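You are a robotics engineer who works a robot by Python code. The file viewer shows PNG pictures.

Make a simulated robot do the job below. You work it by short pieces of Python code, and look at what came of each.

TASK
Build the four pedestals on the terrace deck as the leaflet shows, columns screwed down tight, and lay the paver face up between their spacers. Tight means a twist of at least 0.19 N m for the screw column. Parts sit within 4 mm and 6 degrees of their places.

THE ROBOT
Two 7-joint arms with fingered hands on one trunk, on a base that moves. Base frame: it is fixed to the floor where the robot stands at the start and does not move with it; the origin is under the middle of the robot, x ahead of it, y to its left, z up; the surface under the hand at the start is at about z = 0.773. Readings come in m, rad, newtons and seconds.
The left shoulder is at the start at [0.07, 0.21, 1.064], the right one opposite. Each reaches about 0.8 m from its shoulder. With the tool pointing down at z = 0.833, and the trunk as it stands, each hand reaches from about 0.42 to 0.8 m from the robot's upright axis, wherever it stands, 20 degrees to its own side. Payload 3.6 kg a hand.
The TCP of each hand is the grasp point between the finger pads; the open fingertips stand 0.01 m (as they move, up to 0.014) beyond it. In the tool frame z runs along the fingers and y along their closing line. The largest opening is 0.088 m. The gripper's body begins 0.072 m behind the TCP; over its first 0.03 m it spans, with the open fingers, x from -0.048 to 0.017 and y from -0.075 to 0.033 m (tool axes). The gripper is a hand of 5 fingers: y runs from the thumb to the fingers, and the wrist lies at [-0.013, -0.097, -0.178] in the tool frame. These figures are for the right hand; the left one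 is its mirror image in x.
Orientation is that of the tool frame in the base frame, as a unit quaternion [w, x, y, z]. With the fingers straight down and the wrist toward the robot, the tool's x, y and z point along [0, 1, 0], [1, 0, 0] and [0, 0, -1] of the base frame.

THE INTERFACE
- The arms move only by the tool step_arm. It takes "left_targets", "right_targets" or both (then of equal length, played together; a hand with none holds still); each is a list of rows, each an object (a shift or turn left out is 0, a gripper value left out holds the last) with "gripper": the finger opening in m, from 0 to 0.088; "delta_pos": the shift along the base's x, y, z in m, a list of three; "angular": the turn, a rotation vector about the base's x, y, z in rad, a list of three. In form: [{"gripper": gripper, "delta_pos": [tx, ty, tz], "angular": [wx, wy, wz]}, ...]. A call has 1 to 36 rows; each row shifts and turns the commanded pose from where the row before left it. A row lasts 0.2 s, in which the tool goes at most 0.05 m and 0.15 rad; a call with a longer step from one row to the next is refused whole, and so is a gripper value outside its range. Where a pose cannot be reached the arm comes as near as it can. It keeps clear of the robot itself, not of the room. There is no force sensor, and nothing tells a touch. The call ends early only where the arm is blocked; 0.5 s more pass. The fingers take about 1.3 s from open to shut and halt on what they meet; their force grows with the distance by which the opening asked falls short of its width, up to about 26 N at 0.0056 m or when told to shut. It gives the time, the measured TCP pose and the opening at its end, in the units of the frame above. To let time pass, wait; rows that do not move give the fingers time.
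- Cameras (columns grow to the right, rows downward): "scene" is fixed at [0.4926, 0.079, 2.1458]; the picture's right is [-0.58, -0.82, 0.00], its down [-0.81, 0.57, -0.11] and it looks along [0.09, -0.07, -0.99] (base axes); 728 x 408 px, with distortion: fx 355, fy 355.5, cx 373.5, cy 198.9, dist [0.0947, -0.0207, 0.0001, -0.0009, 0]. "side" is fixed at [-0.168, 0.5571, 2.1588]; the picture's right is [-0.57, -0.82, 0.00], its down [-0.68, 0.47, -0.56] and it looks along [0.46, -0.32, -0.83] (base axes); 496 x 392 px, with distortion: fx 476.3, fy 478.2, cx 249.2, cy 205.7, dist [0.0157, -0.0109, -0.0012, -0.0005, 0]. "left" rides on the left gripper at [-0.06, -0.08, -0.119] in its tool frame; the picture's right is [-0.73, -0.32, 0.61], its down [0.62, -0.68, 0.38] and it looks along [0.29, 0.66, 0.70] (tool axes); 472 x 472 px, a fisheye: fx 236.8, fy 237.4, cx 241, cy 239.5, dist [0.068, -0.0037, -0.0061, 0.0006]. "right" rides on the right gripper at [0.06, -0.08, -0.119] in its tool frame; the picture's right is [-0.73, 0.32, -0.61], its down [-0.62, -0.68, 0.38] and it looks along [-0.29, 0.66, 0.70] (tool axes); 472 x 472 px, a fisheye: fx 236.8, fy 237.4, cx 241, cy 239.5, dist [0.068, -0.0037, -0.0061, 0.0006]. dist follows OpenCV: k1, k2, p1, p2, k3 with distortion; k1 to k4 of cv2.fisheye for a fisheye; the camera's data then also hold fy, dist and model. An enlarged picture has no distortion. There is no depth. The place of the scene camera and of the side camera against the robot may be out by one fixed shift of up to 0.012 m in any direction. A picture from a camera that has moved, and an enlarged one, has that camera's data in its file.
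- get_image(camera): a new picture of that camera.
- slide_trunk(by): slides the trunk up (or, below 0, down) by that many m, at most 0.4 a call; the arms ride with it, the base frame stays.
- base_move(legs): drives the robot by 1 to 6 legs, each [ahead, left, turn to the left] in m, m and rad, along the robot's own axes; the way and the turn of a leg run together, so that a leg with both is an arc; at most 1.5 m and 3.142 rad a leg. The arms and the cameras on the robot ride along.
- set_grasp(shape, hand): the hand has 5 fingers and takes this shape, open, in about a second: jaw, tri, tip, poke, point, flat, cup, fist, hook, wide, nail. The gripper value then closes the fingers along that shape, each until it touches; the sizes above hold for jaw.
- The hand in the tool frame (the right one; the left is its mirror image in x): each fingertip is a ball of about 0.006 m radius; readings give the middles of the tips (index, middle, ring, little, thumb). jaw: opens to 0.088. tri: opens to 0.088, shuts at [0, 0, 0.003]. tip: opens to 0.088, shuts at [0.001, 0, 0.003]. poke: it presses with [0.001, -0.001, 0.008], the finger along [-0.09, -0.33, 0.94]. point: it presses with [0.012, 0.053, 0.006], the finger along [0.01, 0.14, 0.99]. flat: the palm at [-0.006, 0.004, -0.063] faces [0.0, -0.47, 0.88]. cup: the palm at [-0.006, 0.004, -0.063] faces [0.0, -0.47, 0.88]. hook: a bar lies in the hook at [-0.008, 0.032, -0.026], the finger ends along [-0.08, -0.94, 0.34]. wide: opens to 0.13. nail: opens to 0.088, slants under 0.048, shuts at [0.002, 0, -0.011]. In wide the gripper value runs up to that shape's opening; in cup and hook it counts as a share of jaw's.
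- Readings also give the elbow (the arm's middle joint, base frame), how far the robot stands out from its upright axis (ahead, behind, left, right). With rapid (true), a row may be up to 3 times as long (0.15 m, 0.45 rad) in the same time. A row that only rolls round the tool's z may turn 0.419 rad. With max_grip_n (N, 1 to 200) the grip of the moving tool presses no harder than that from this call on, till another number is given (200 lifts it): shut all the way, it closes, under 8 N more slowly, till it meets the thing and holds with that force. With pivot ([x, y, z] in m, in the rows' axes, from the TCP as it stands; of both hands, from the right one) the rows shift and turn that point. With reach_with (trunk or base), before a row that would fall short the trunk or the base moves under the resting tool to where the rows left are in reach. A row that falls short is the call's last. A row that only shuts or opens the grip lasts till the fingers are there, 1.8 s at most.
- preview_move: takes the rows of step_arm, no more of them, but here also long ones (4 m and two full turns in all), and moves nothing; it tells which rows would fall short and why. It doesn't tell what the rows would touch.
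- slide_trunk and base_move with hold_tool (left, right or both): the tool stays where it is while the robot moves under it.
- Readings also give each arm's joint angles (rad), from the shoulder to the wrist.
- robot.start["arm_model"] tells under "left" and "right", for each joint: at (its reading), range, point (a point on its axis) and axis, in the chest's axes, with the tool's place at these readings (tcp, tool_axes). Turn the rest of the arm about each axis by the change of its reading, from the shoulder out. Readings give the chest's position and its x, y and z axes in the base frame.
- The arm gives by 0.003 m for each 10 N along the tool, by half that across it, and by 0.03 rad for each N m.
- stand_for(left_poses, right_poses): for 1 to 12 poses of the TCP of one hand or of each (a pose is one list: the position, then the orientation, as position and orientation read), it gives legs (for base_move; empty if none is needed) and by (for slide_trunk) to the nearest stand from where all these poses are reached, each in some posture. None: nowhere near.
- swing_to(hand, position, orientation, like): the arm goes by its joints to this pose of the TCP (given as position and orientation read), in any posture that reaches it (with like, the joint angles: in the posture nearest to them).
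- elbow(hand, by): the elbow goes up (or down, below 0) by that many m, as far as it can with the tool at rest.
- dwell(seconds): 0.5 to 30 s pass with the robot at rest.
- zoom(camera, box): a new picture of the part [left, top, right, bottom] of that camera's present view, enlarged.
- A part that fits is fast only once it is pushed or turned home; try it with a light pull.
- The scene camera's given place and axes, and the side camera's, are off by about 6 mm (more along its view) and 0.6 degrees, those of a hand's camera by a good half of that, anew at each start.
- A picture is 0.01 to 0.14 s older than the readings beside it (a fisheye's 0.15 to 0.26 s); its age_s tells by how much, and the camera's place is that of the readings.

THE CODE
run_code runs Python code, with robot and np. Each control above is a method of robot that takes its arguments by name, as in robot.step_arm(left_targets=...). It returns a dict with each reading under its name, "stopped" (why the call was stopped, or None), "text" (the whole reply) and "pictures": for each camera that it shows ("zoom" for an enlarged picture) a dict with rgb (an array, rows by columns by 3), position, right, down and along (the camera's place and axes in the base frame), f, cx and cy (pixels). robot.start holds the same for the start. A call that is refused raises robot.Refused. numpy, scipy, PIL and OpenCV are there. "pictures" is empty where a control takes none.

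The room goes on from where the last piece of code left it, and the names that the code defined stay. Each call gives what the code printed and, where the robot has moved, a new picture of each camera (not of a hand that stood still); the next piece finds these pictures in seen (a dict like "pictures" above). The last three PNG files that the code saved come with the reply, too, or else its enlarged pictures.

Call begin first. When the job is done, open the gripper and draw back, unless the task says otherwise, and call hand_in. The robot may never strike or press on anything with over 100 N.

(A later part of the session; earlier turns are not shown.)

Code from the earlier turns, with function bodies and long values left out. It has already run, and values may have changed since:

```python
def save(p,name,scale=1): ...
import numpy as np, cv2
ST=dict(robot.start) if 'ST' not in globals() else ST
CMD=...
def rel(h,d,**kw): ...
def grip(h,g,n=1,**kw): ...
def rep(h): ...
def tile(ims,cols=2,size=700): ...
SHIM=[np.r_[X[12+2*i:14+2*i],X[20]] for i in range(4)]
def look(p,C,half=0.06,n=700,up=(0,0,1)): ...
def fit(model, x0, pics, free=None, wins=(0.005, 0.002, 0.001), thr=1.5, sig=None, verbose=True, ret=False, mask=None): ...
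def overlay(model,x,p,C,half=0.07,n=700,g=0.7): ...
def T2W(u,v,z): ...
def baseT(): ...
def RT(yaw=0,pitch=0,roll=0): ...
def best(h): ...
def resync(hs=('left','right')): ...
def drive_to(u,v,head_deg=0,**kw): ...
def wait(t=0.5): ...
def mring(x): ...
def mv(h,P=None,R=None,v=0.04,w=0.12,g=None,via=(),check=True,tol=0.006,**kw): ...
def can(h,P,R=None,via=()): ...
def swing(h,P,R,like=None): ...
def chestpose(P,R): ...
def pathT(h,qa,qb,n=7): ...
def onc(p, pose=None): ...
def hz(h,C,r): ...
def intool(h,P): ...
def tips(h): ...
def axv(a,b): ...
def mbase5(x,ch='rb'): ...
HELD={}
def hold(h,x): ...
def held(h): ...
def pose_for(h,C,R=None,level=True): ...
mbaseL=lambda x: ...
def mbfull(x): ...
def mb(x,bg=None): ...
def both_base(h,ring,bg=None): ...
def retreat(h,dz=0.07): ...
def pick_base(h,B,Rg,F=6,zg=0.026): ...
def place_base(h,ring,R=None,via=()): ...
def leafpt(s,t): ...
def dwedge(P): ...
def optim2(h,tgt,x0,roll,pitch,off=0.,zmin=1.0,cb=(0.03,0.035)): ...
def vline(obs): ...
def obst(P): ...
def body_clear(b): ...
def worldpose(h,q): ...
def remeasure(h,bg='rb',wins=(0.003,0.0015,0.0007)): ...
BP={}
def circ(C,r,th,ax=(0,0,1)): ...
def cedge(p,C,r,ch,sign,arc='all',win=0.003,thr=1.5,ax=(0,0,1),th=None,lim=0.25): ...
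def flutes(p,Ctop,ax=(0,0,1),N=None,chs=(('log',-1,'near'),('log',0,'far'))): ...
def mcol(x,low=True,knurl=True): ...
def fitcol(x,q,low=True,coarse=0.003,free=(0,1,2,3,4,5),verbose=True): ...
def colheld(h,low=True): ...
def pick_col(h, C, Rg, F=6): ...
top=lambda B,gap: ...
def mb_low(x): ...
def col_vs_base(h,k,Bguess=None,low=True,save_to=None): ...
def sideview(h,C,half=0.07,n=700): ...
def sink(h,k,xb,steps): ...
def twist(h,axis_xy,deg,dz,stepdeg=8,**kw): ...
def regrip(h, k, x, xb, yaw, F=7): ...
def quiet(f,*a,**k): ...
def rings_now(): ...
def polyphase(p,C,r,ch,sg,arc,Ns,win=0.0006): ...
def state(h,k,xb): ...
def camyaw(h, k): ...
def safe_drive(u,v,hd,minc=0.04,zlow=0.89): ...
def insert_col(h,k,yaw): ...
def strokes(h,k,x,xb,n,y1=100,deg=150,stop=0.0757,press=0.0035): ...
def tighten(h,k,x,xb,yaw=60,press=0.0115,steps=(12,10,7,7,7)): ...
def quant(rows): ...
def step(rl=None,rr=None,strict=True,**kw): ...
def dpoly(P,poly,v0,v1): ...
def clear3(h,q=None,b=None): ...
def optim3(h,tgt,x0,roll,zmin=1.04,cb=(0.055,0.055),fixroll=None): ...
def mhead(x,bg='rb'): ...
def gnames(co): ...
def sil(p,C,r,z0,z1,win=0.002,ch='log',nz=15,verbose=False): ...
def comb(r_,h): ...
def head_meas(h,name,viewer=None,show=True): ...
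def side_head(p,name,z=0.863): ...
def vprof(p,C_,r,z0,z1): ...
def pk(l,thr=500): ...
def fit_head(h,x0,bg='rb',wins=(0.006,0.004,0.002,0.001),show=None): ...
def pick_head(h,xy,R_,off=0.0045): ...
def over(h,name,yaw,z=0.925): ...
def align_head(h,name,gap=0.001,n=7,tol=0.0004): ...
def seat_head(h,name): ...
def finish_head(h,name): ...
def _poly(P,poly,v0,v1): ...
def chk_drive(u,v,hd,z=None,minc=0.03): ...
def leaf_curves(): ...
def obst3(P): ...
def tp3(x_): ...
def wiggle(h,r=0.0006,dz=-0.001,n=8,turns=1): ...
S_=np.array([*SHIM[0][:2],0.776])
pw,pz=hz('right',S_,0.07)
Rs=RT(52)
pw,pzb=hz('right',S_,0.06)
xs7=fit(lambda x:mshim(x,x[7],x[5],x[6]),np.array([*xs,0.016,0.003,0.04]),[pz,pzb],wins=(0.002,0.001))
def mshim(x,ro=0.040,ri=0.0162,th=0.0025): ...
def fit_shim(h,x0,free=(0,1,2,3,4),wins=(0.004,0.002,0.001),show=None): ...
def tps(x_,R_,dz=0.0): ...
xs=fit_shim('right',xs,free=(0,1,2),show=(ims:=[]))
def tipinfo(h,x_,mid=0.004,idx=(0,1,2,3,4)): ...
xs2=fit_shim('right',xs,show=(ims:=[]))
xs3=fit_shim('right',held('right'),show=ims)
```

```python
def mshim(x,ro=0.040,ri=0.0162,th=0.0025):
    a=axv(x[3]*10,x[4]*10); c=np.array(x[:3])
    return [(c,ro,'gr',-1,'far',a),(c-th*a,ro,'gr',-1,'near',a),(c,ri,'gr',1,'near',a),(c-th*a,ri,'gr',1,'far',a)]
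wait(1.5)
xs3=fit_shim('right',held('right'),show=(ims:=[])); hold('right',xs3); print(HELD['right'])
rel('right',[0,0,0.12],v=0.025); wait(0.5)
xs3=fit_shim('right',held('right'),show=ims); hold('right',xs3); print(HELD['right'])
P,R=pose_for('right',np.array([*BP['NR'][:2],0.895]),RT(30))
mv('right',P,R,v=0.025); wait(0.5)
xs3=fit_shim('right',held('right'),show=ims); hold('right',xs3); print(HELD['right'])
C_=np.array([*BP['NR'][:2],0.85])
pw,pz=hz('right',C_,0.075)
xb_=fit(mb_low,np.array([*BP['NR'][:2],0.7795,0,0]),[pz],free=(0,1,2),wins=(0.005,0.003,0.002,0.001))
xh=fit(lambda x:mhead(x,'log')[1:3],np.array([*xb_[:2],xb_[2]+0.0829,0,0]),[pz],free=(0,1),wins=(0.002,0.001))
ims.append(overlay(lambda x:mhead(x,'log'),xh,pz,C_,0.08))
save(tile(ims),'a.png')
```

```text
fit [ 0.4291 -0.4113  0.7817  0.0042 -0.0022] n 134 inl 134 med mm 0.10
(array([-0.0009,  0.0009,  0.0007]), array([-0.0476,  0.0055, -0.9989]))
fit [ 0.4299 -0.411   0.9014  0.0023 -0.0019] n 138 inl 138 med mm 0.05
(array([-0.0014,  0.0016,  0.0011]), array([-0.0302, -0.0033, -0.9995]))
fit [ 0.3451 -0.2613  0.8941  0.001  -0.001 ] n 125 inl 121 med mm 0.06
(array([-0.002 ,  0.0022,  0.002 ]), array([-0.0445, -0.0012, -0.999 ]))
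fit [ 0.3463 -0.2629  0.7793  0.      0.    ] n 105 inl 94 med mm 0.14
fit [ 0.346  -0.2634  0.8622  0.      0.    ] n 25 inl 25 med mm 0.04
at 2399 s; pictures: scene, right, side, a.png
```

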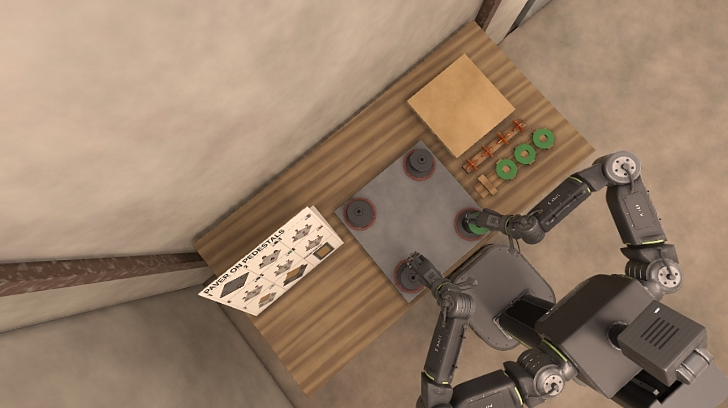

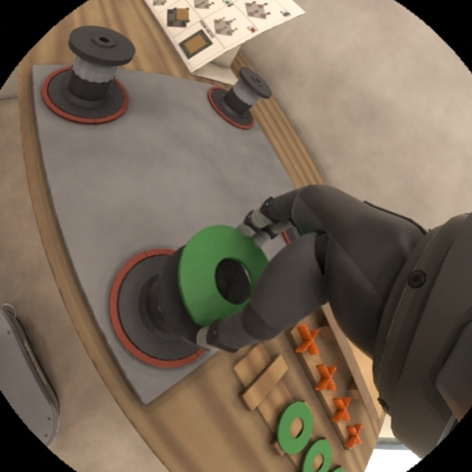

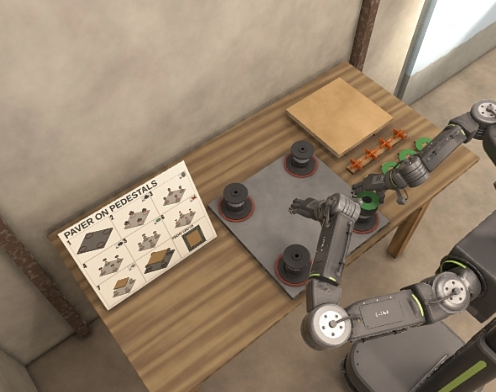

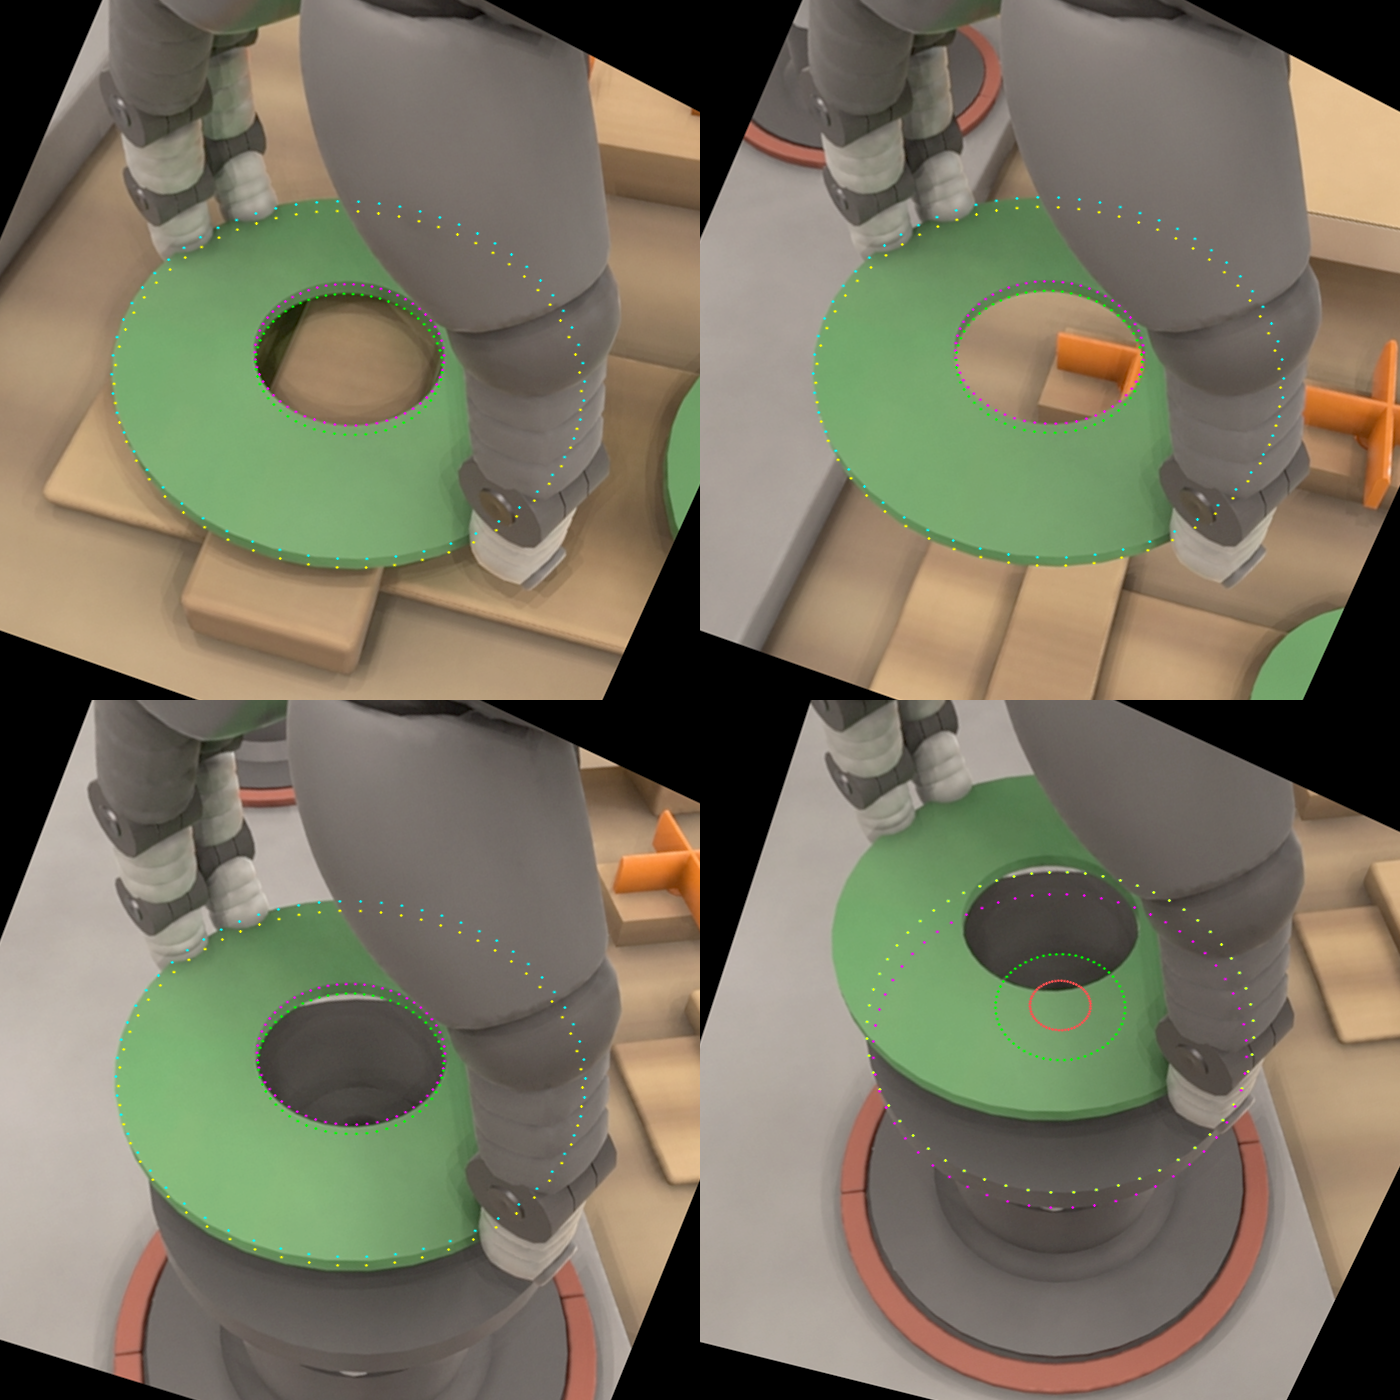

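```python
def mshim(x,ro=0.040,ri=0.0162,th=0.003):
    a=axv(x[3]*10,x[4]*10); c=np.array(x[:3])
    return [(c,ro,'gr',-1,'far',a),(c-th*a,ro,'gr',-1,'near',a),(c,ri,'gr',1,'near',a),(c-th*a,ri,'gr',1,'far',a),(c,ri,'log',1,'near',a),(c,ro,'log',-1,'near',a),(c,ri,'log',1,'far',a)]
def shim_meas(h,name,show=True):
    C_=np.array([*BP[name][:2],0.85])
    pw,pz=hz(h,C_,0.075)
    xs=fit(mshim,held(h).copy(),[pz],wins=(0.003,0.0015,0.0006),verbose=False)
    xb_=fit(mb_low,np.array([*BP[name][:2],0.7795,0,0]),[pz],free=(0,1,2),wins=(0.005,0.003,0.002,0.001),verbose=False)
    mm=lambda x:[mhead(x,'log')[1]]+[(np.array(x[:3])-[0,0,0.008],0.0418,'log',0,'near',np.array([0,0,1.]))]+[mhead(x,'log')[4]]
    xh=fit(mm,np.array([*xb_[:2],xb_[2]+0.0829,0,0]),[pz],free=(0,1),wins=(0.0015,0.0007),verbose=False)
    d=xs[:3]-xh[:3]
    print('base',xb_[:3].round(4),'head-base',((xh-xb_)[:2]*1e3).round(2),'shim-head mm',(d[:2]*1e3).round(2),'gap %.1f'%((d[2]-0.003)*1e3),'tilt',np.degrees(xs[3:5]*10).round(1))
    if show: save(tile([overlay(mshim,xs,pz,xs[:3],0.055),overlay(lambda x:mhead(x,'log'),xh,pz,xs[:3],0.055)]),'a.png')
    return dict(xs=xs,xh=xh,xb=xb_,off=d[:2],gap=d[2]-0.003,pz=pz)
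rel('right',[0.0009,-0.0017,-0.021],v=0.01); wait(0.5)
r_=shim_meas('right','NR')
```

```text
base [ 0.3446 -0.2631  0.779 ] head-base [-0.37 -0.45] shim-head mm [-0.15  0.95] gap 9.5 tilt [ 1.7 -0.1]
at 2401 s; pictures: scene, right, side, a.png
```

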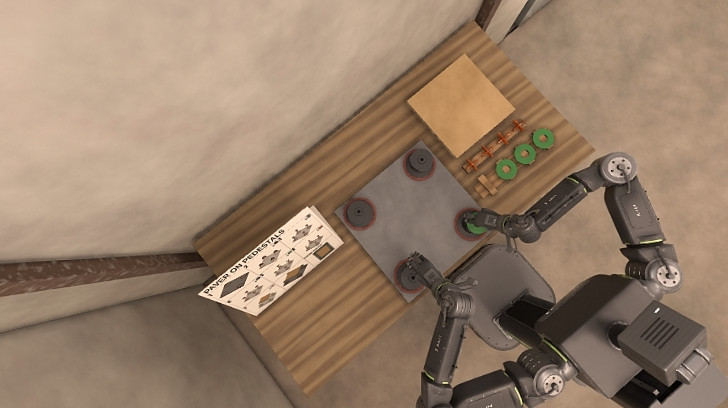

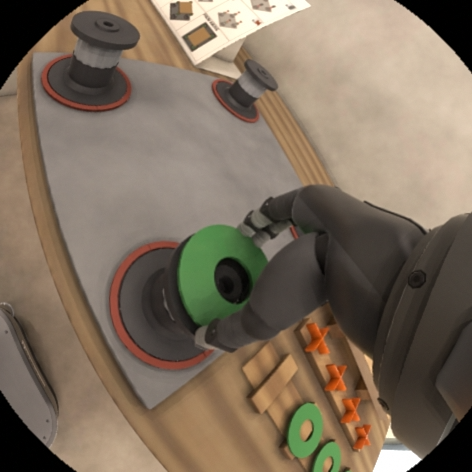

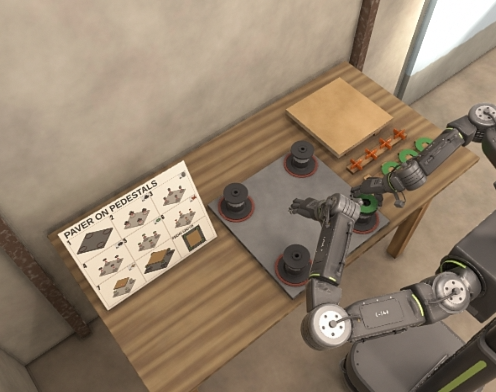

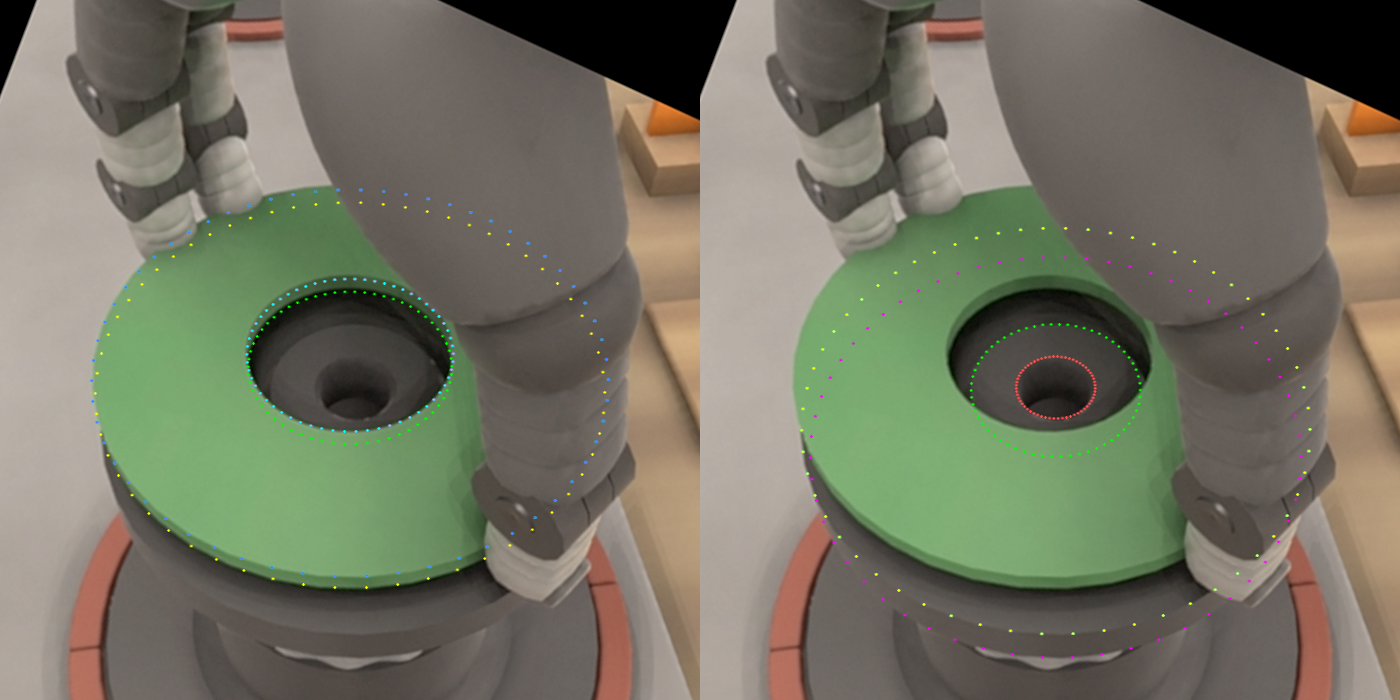

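```python
def lay_shim(h,name,r_=None):
    for i in range(4):
        if r_ is None or i>0: r_=shim_meas(h,name,show=False)
        hold(h,r_['xs'])
        if np.linalg.norm(r_['off'])<0.0006 and r_['gap']<0.0063: break
        k=0.8
        rel(h,[*(-k*r_['off']),-(r_['gap']-0.0053)*0.9],v=0.004 if r_['gap']<0.012 else 0.01); wait(0.5)
    else: r_=shim_meas(h,name,show=False)
    assert np.linalg.norm(r_['off'])<0.001
    ims=[overlay(mshim,r_['xs'],r_['pz'],r_['xs'][:3],0.055)]
    grip(h,0.088,n=2); wait(0.5)
    rel(h,[0,0,0.025],v=0.012); wait(0.5)
    x_=r_['xh'].copy(); x_[2]+=0.003; hold(h,x_)
    r2=shim_meas(h,name,show=False)
    ims.append(overlay(mshim,r2['xs'],r2['pz'],r2['xs'][:3],0.055)); ims.append(look(r2['pz'],r2['xs'][:3],0.05))
    save(tile(ims,cols=3,size=600),'a.png')
    return r2
r2=lay_shim('right','NR',r_)
```

```text
base [ 0.3449 -0.2628  0.7787] head-base [-0.35 -0.44] shim-head mm [ 0.07 -0.65] gap 5.8 tilt [1.7 0.1]
base [ 0.3448 -0.2634  0.7787] head-base [-0.37 -0.46] shim-head mm [-0.14  0.91] gap 5.4 tilt [ 1.6 -0.2]
base [ 0.3448 -0.2631  0.7784] head-base [-0.33 -0.49] shim-head mm [-0.26 -0.36] gap 5.7 tilt [ 3.2 -1.3]
base [ 0.345  -0.2629  0.7787] head-base [-0.41 -0.44] shim-head mm [ 0.28 -0.01] gap 0.1 tilt [ 0.5 -0. ]
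at 2408 s; pictures: scene, right, side, a.png
```

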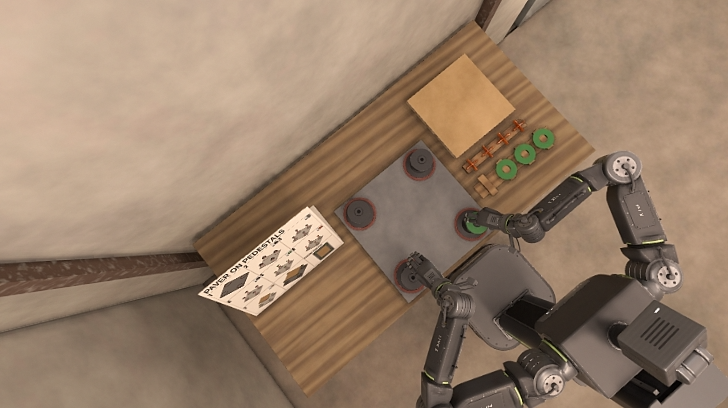

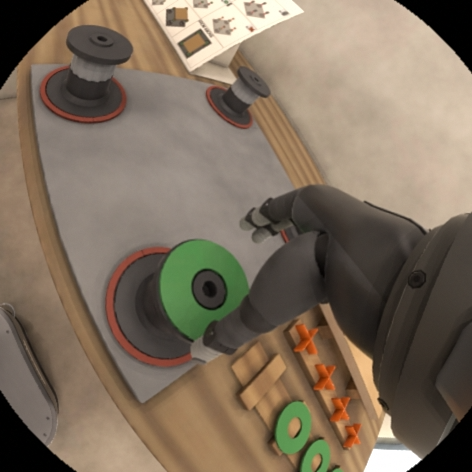

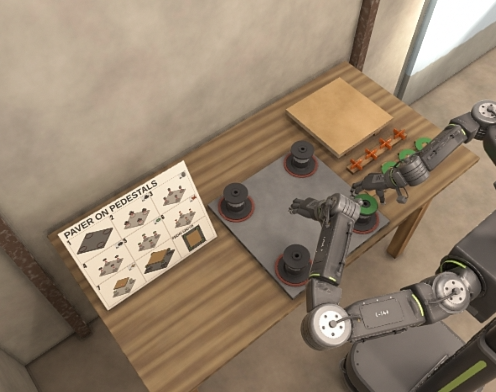

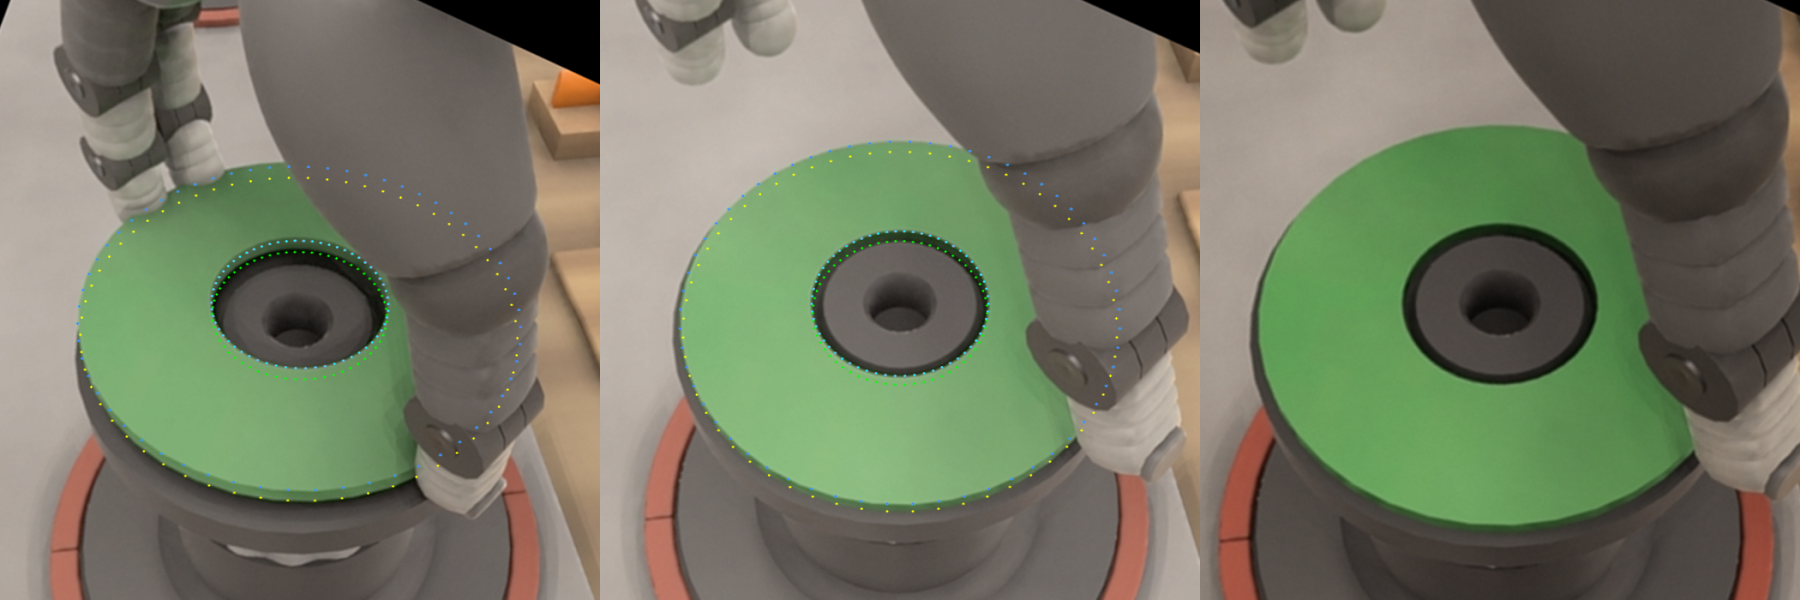

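```python
def go(u,v,hd=0,minc=0.025):
    assert chk_drive(u,v,hd,minc=minc)
    drive_to(u,v,hd); resync()
def pick_shim(i,h='right',yaw=52):
    R_=RT(yaw); ims=[]
    x_=np.array([*SHIM[i][:2],0.776,0,0])
    def tp(x_): return np.array([x_[0],x_[1],x_[2]-0.0015-0.0005])-R_@np.array([0,0,0.0030])
    assert can(h,tp(x_),R_,via=[(tp(x_)+[0,0,0.14],R_)])
    mv(h,tp(x_)+[0,0,0.14],R_,g=0.088)
    mv(h,tp(x_)+[0,0,0.02],R_,v=0.025); wait(0.5)
    x_=fit_shim(h,x_,free=(0,1,2),wins=(0.006,0.004,0.002,0.001))
    assert abs(x_[2]-0.776)<0.003
    mv(h,tp(x_)+[0,0,0.001],R_,v=0.008); wait(0.5)
    x_=fit_shim(h,x_,free=(0,1,2),show=ims); d=tp(x_)-CMD[h][0]; print('corr',(d*1e3).round(1))
    assert np.linalg.norm(d)<0.004
    rel(h,d,v=0.002)
    grip(h,0.068,n=3,max_grip_n=4); wait(0.7)
    x_=fit_shim(h,x_,show=ims); tipinfo(h,x_,0.0015,(0,1,4))
    grip(h,0.068,n=2,max_grip_n=7); hold(h,x_)
    rel(h,[0,0,0.006],v=0.003); wait(1.0)
    x_=fit_shim(h,held(h),show=ims); tipinfo(h,x_,0.0015,(0,1,4)); hold(h,x_); print(HELD[h])
    save(tile(ims,cols=3,size=600),'a.png')
rel('right',[0,0,0.04],v=0.025)
go(-0.60,-0.25)
pick_shim(1)
```

```text
{'sheet': (0.309, 'left', 'tips'), 'strut': (0.35, 'left', 'fing'), 'foot': (0.325, 'left', 'tips'), 'ped': (0.061, 'right', 'thumb'), 'wall': (0.562, 'left', 'fing'), 'body': (0.258,)}
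base now [-0.5994 -0.2526] head -0.05 z 1.0988
fit [ 0.435  -0.5056  0.775   0.      0.    ] n 264 inl 256 med mm 0.08
fit [ 0.4361 -0.506   0.7756  0.      0.    ] n 217 inl 207 med mm 0.09
corr [ 1.1 -0.4 -0.4]
fit [ 0.4372 -0.5063  0.7757  0.0006 -0.0018] n 244 inl 226 med mm 0.08
   [42.9 67.  -0.7]
   [42.8 49.4 -0.8]
   [  45.  -124.6    0.3]
fit [ 0.4371 -0.5068  0.7822  0.0017 -0.0006] n 234 inl 231 med mm 0.07
   [42.1 67.7 -1.2]
   [42.7 47.6 -1.2]
   [  44.6 -125.6   -0.1]
(array([-0.0013, -0.0001,  0.0004]), array([-0.0176,  0.0051, -0.9998]))
at 2421 s; pictures: scene, right, left, side, a.png
```

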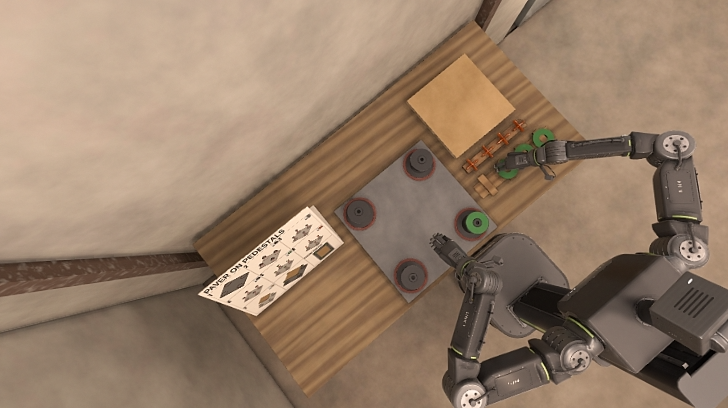

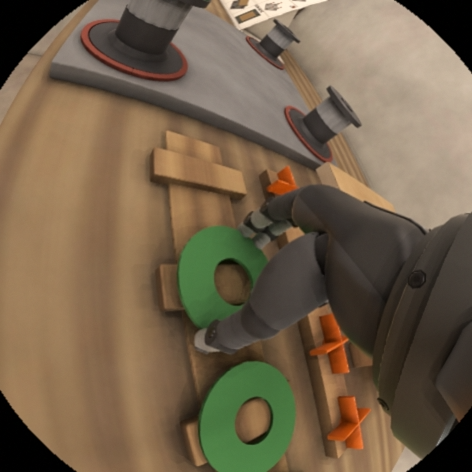

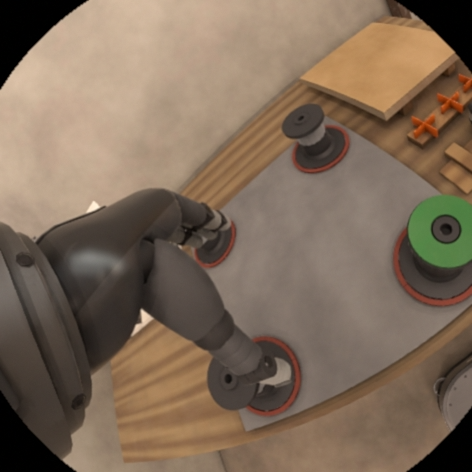

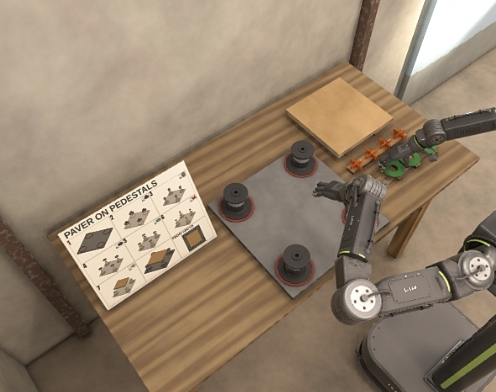

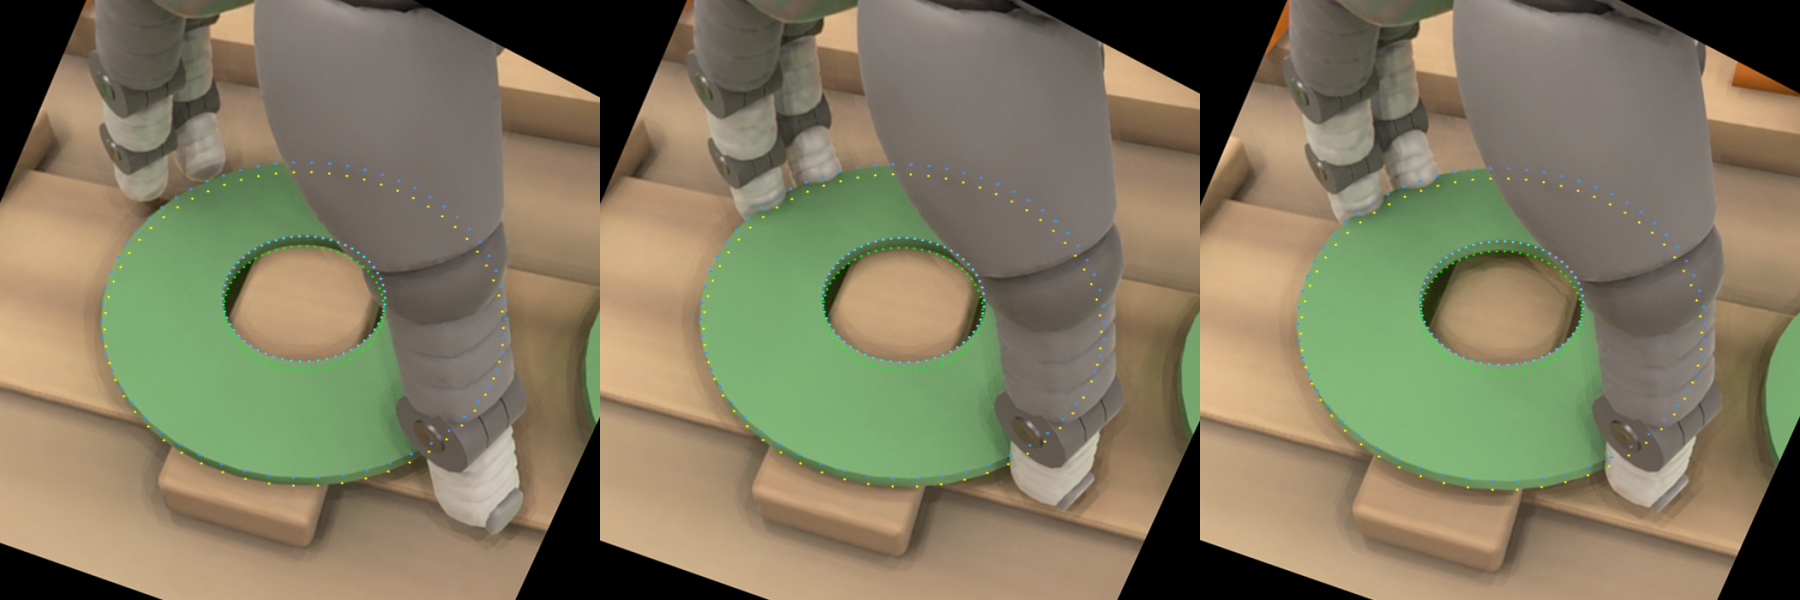

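```python
b=baseT()
Pl=T2W(b[0]+0.38,b[1]+0.37,0.98); print(can('left',Pl,RT(15)))
mv('left',Pl,RT(15)); rep('left')
mv('right',CMD['right'][0]+[0,0,0.145],RT(30),via=[(CMD['right'][0]+[0,0,0.04],CMD['right'][1])],v=0.025)
go(-0.375,0.28)
def shim_over(h,name,yaw=30):
    x_=fit_shim(h,held(h)); hold(h,x_); print(HELD[h])
    P,R=pose_for(h,np.array([*BP[name][:2],0.925]),RT(yaw),level=False)
    assert can(h,P-[0,0,0.06],R,via=[(P,R)])
    mv(h,P,R,v=0.025); rel(h,[0,0,-0.047],v=0.015); wait(0.5)
shim_over('right','FL'); print(clear3('right'),clear3('left'))
r2=lay_shim('right','FL')
```

```text
True
left cmd [0.2561 0.0022 0.98  ] yaw 19.4 err mm [ 1.3  0.6 -0.6] deg [-0.01 -0.02 -0.23] fk-cmd [0.6 0.7 0.1] grip 0.0995 q [ 1.86  1.74 -1.59  2.42  1.22 -1.4   0.95] chestz 1.0992
{'sheet': (0.095, 'right', 'fing'), 'strut': (0.147, 'left', 'tips'), 'foot': (0.183, 'right', 'tips'), 'ped': (0.053, 'right', 'tips'), 'wall': (0.267, 'right', 'fing'), 'body': (0.094,)}
base now [-0.37    0.2836] head 0.05 z 1.0994
fit [ 0.6237  0.046   0.9271  0.0021 -0.0044] n 191 inl 180 med mm 0.09
(array([-0.0013, -0.0007,  0.0011]), array([-0.0476, -0.0067, -0.9988]))
{'sheet': (0.067, 'fing'), 'strut': (0.146, 'fing'), 'foot': (0.129, 'tips'), 'ped': (0.002, 'thumb'), 'wall': (0.26, 'fing')} {'sheet': (0.137, 'tips'), 'strut': (0.145, 'tips'), 'foot': (0.208, 'tips'), 'ped': (0.351, 'upper'), 'wall': (0.414, 'fing')}
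base [0.6248 0.0648 0.7797] head-base [-0.03 -0.93] shim-head mm [-2.66  1.23] gap 14.8 tilt [ 4.4 -2.3]
base [0.6257 0.0648 0.7791] head-base [ 1. -0.] shim-head mm [-2.72 -0.69] gap 7.2 tilt [ 4.6 -1.8]
base [0.6257 0.0649 0.7794] head-base [1.12 0.09] shim-head mm [-0.43 -0.32] gap 5.0 tilt [ 3.9 -1.2]
base [0.6268 0.0657 0.7792] head-base [ 1.03 -0.02] shim-head mm [1.13 0.21] gap 0.2 tilt [0.3 0. ]
at 2441 s; pictures: scene, right, left, side, a.png
```

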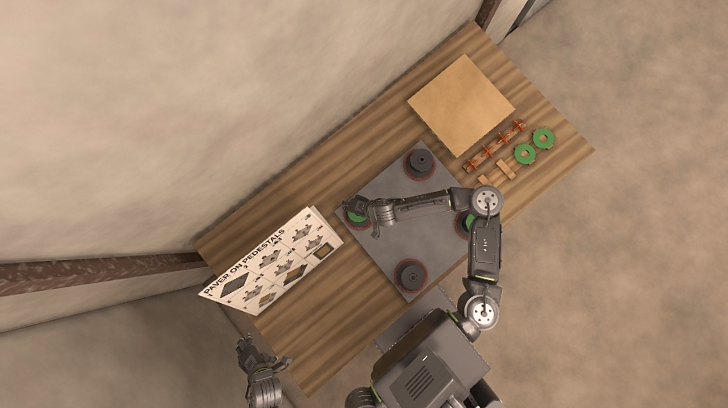

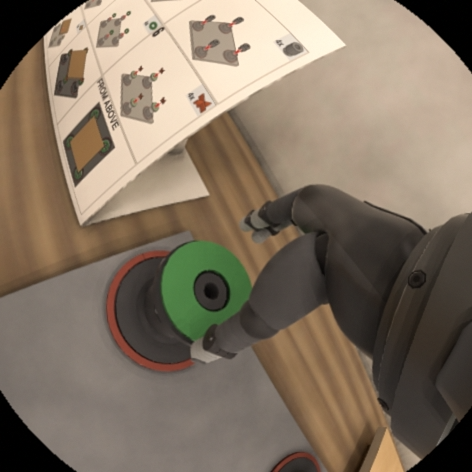

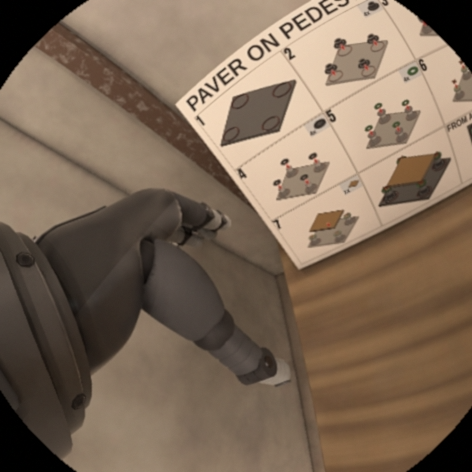

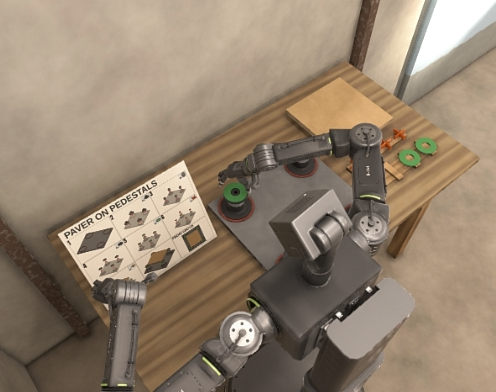

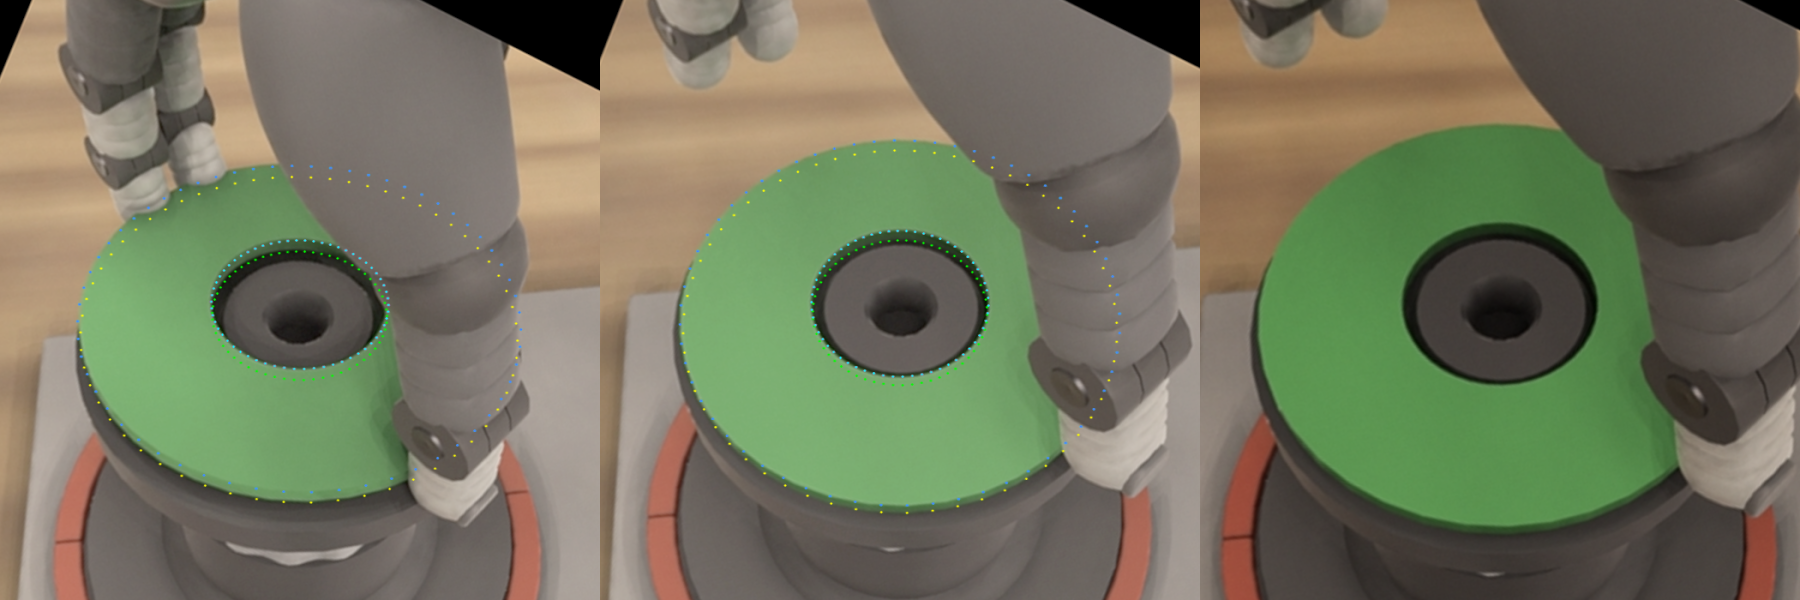

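```python
rel('right',[0,0,0.04],v=0.025)
go(-0.60,-0.32)
pick_shim(2)
```

```text
{'sheet': (0.072, 'right', 'fing'), 'strut': (0.145, 'left', 'tips'), 'foot': (0.177, 'right', 'tips'), 'ped': (0.055, 'right', 'thumb'), 'wall': (0.257, 'right', 'fing'), 'body': (0.089,)}
base now [-0.6    -0.3159] head -0.02 z 1.1048
fit [ 0.4424 -0.6002  0.775   0.      0.    ] n 243 inl 239 med mm 0.07
fit [ 0.4423 -0.5996  0.7752  0.      0.    ] n 257 inl 249 med mm 0.08
corr [-0.   0.6 -0.8]
fit [ 0.4444 -0.5992  0.7757 -0.0007 -0.003 ] n 225 inl 217 med mm 0.07
   [42.8 69.6 -1.4]
   [42.1 48.9 -2.4]
   [  44.8 -125.8   -1.3]
fit [ 0.4446 -0.5995  0.7823 -0.0046  0.    ] n 222 inl 211 med mm 0.07
   [43.2 68.3 -1.7]
   [40.9 49.1 -0.7]
   [  44.7 -125.4   -1.5]
(array([-0.0019,  0.0013, -0.    ]), array([ 0.0384, -0.0257, -0.9989]))
at 2456 s; pictures: scene, right, left, side, a.png
```

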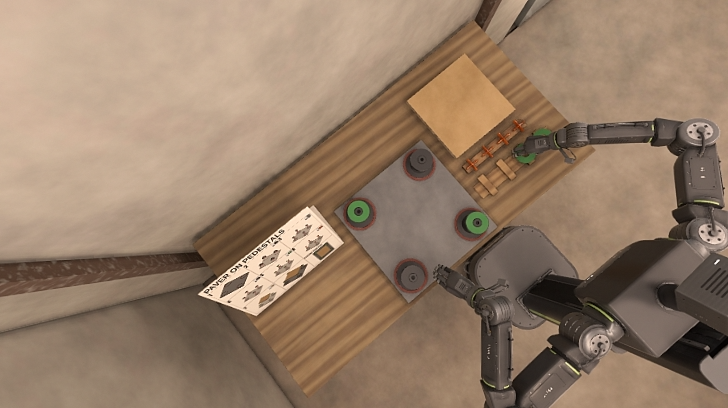

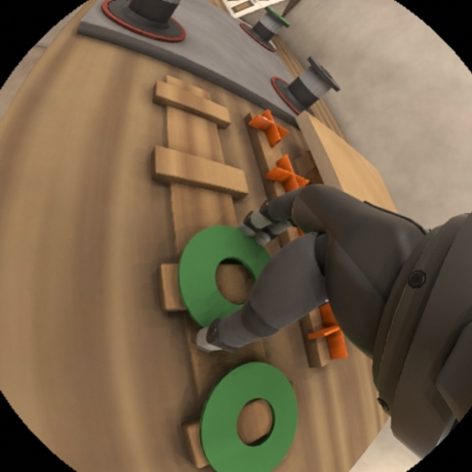

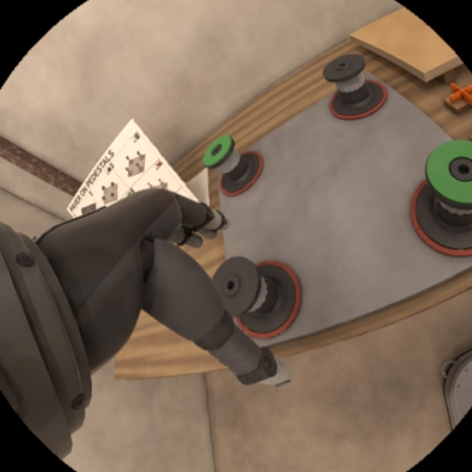

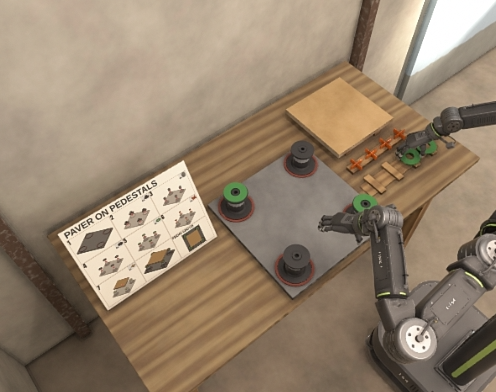

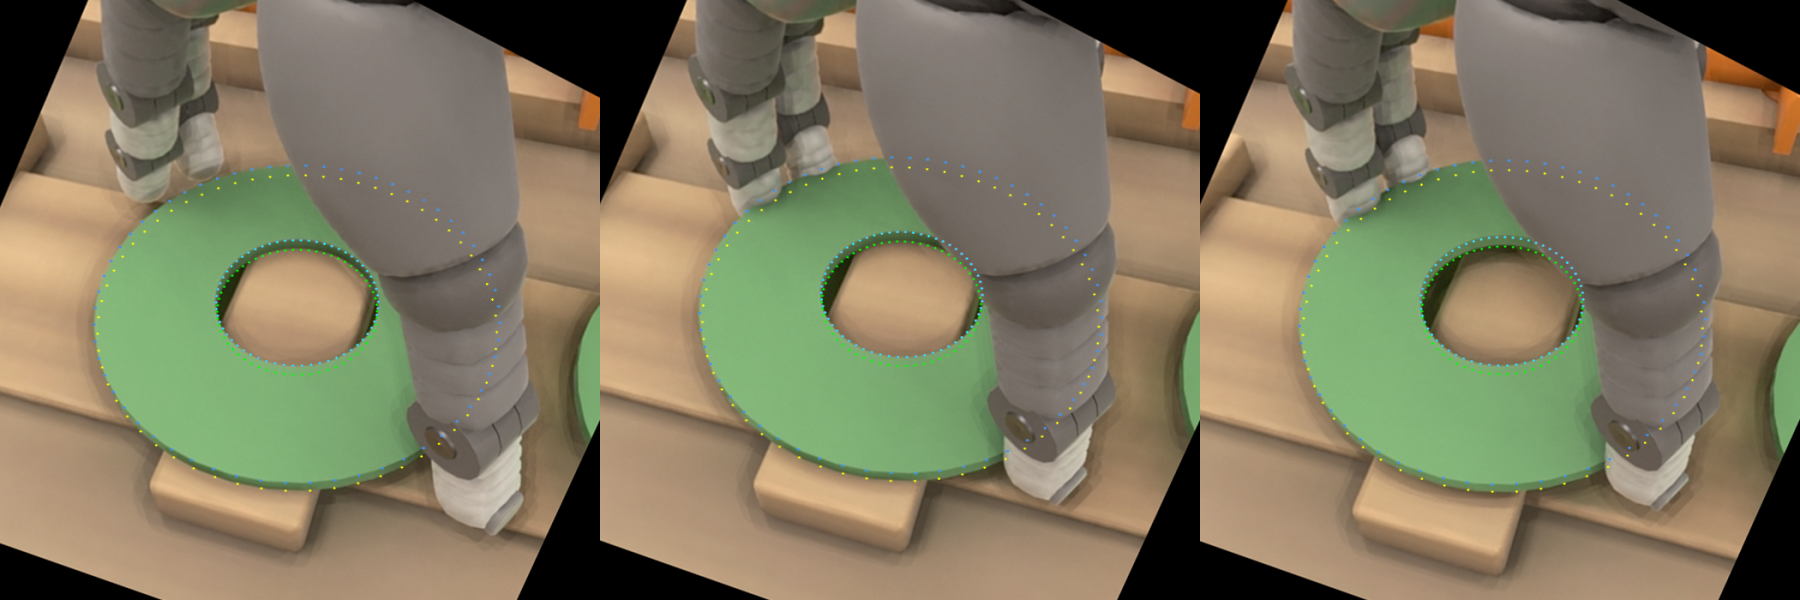

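```python
mv('right',CMD['right'][0]+[0,0,0.145],RT(30),via=[(CMD['right'][0]+[0,0,0.04],CMD['right'][1])],v=0.025)
go(-0.375,0.02)
shim_over('right','FR')
r2=lay_shim('right','FR')
```

```text
{'sheet': (0.141, 'left', 'tips'), 'strut': (0.143, 'left', 'tips'), 'foot': (0.21, 'left', 'tips'), 'ped': (0.053, 'right', 'tips'), 'wall': (0.267, 'right', 'fing'), 'body': (0.182,)}
base now [-0.3762  0.0206] head -0.21 z 1.1058
fit [ 0.6411 -0.2474  0.9291 -0.0105  0.0076] n 205 inl 196 med mm 0.09
(array([-0.0019,  0.0017, -0.0008]), array([ 0.1232, -0.0406, -0.9916]))
base [ 0.6467 -0.239   0.7799] head-base [-0.85 -0.37] shim-head mm [0.17 1.87] gap 14.1 tilt [-4.   6.4]
base [ 0.6469 -0.2396  0.7794] head-base [0.41 0.73] shim-head mm [ 0.38 -0.34] gap 4.9 tilt [-4.7  4.7]
base [ 0.6475 -0.2399  0.7799] head-base [0.22 0.5 ] shim-head mm [-0.5 -0.7] gap 0.9 tilt [ 0.6 -0.1]
at 2468 s; pictures: scene, right, left, side, a.png
```

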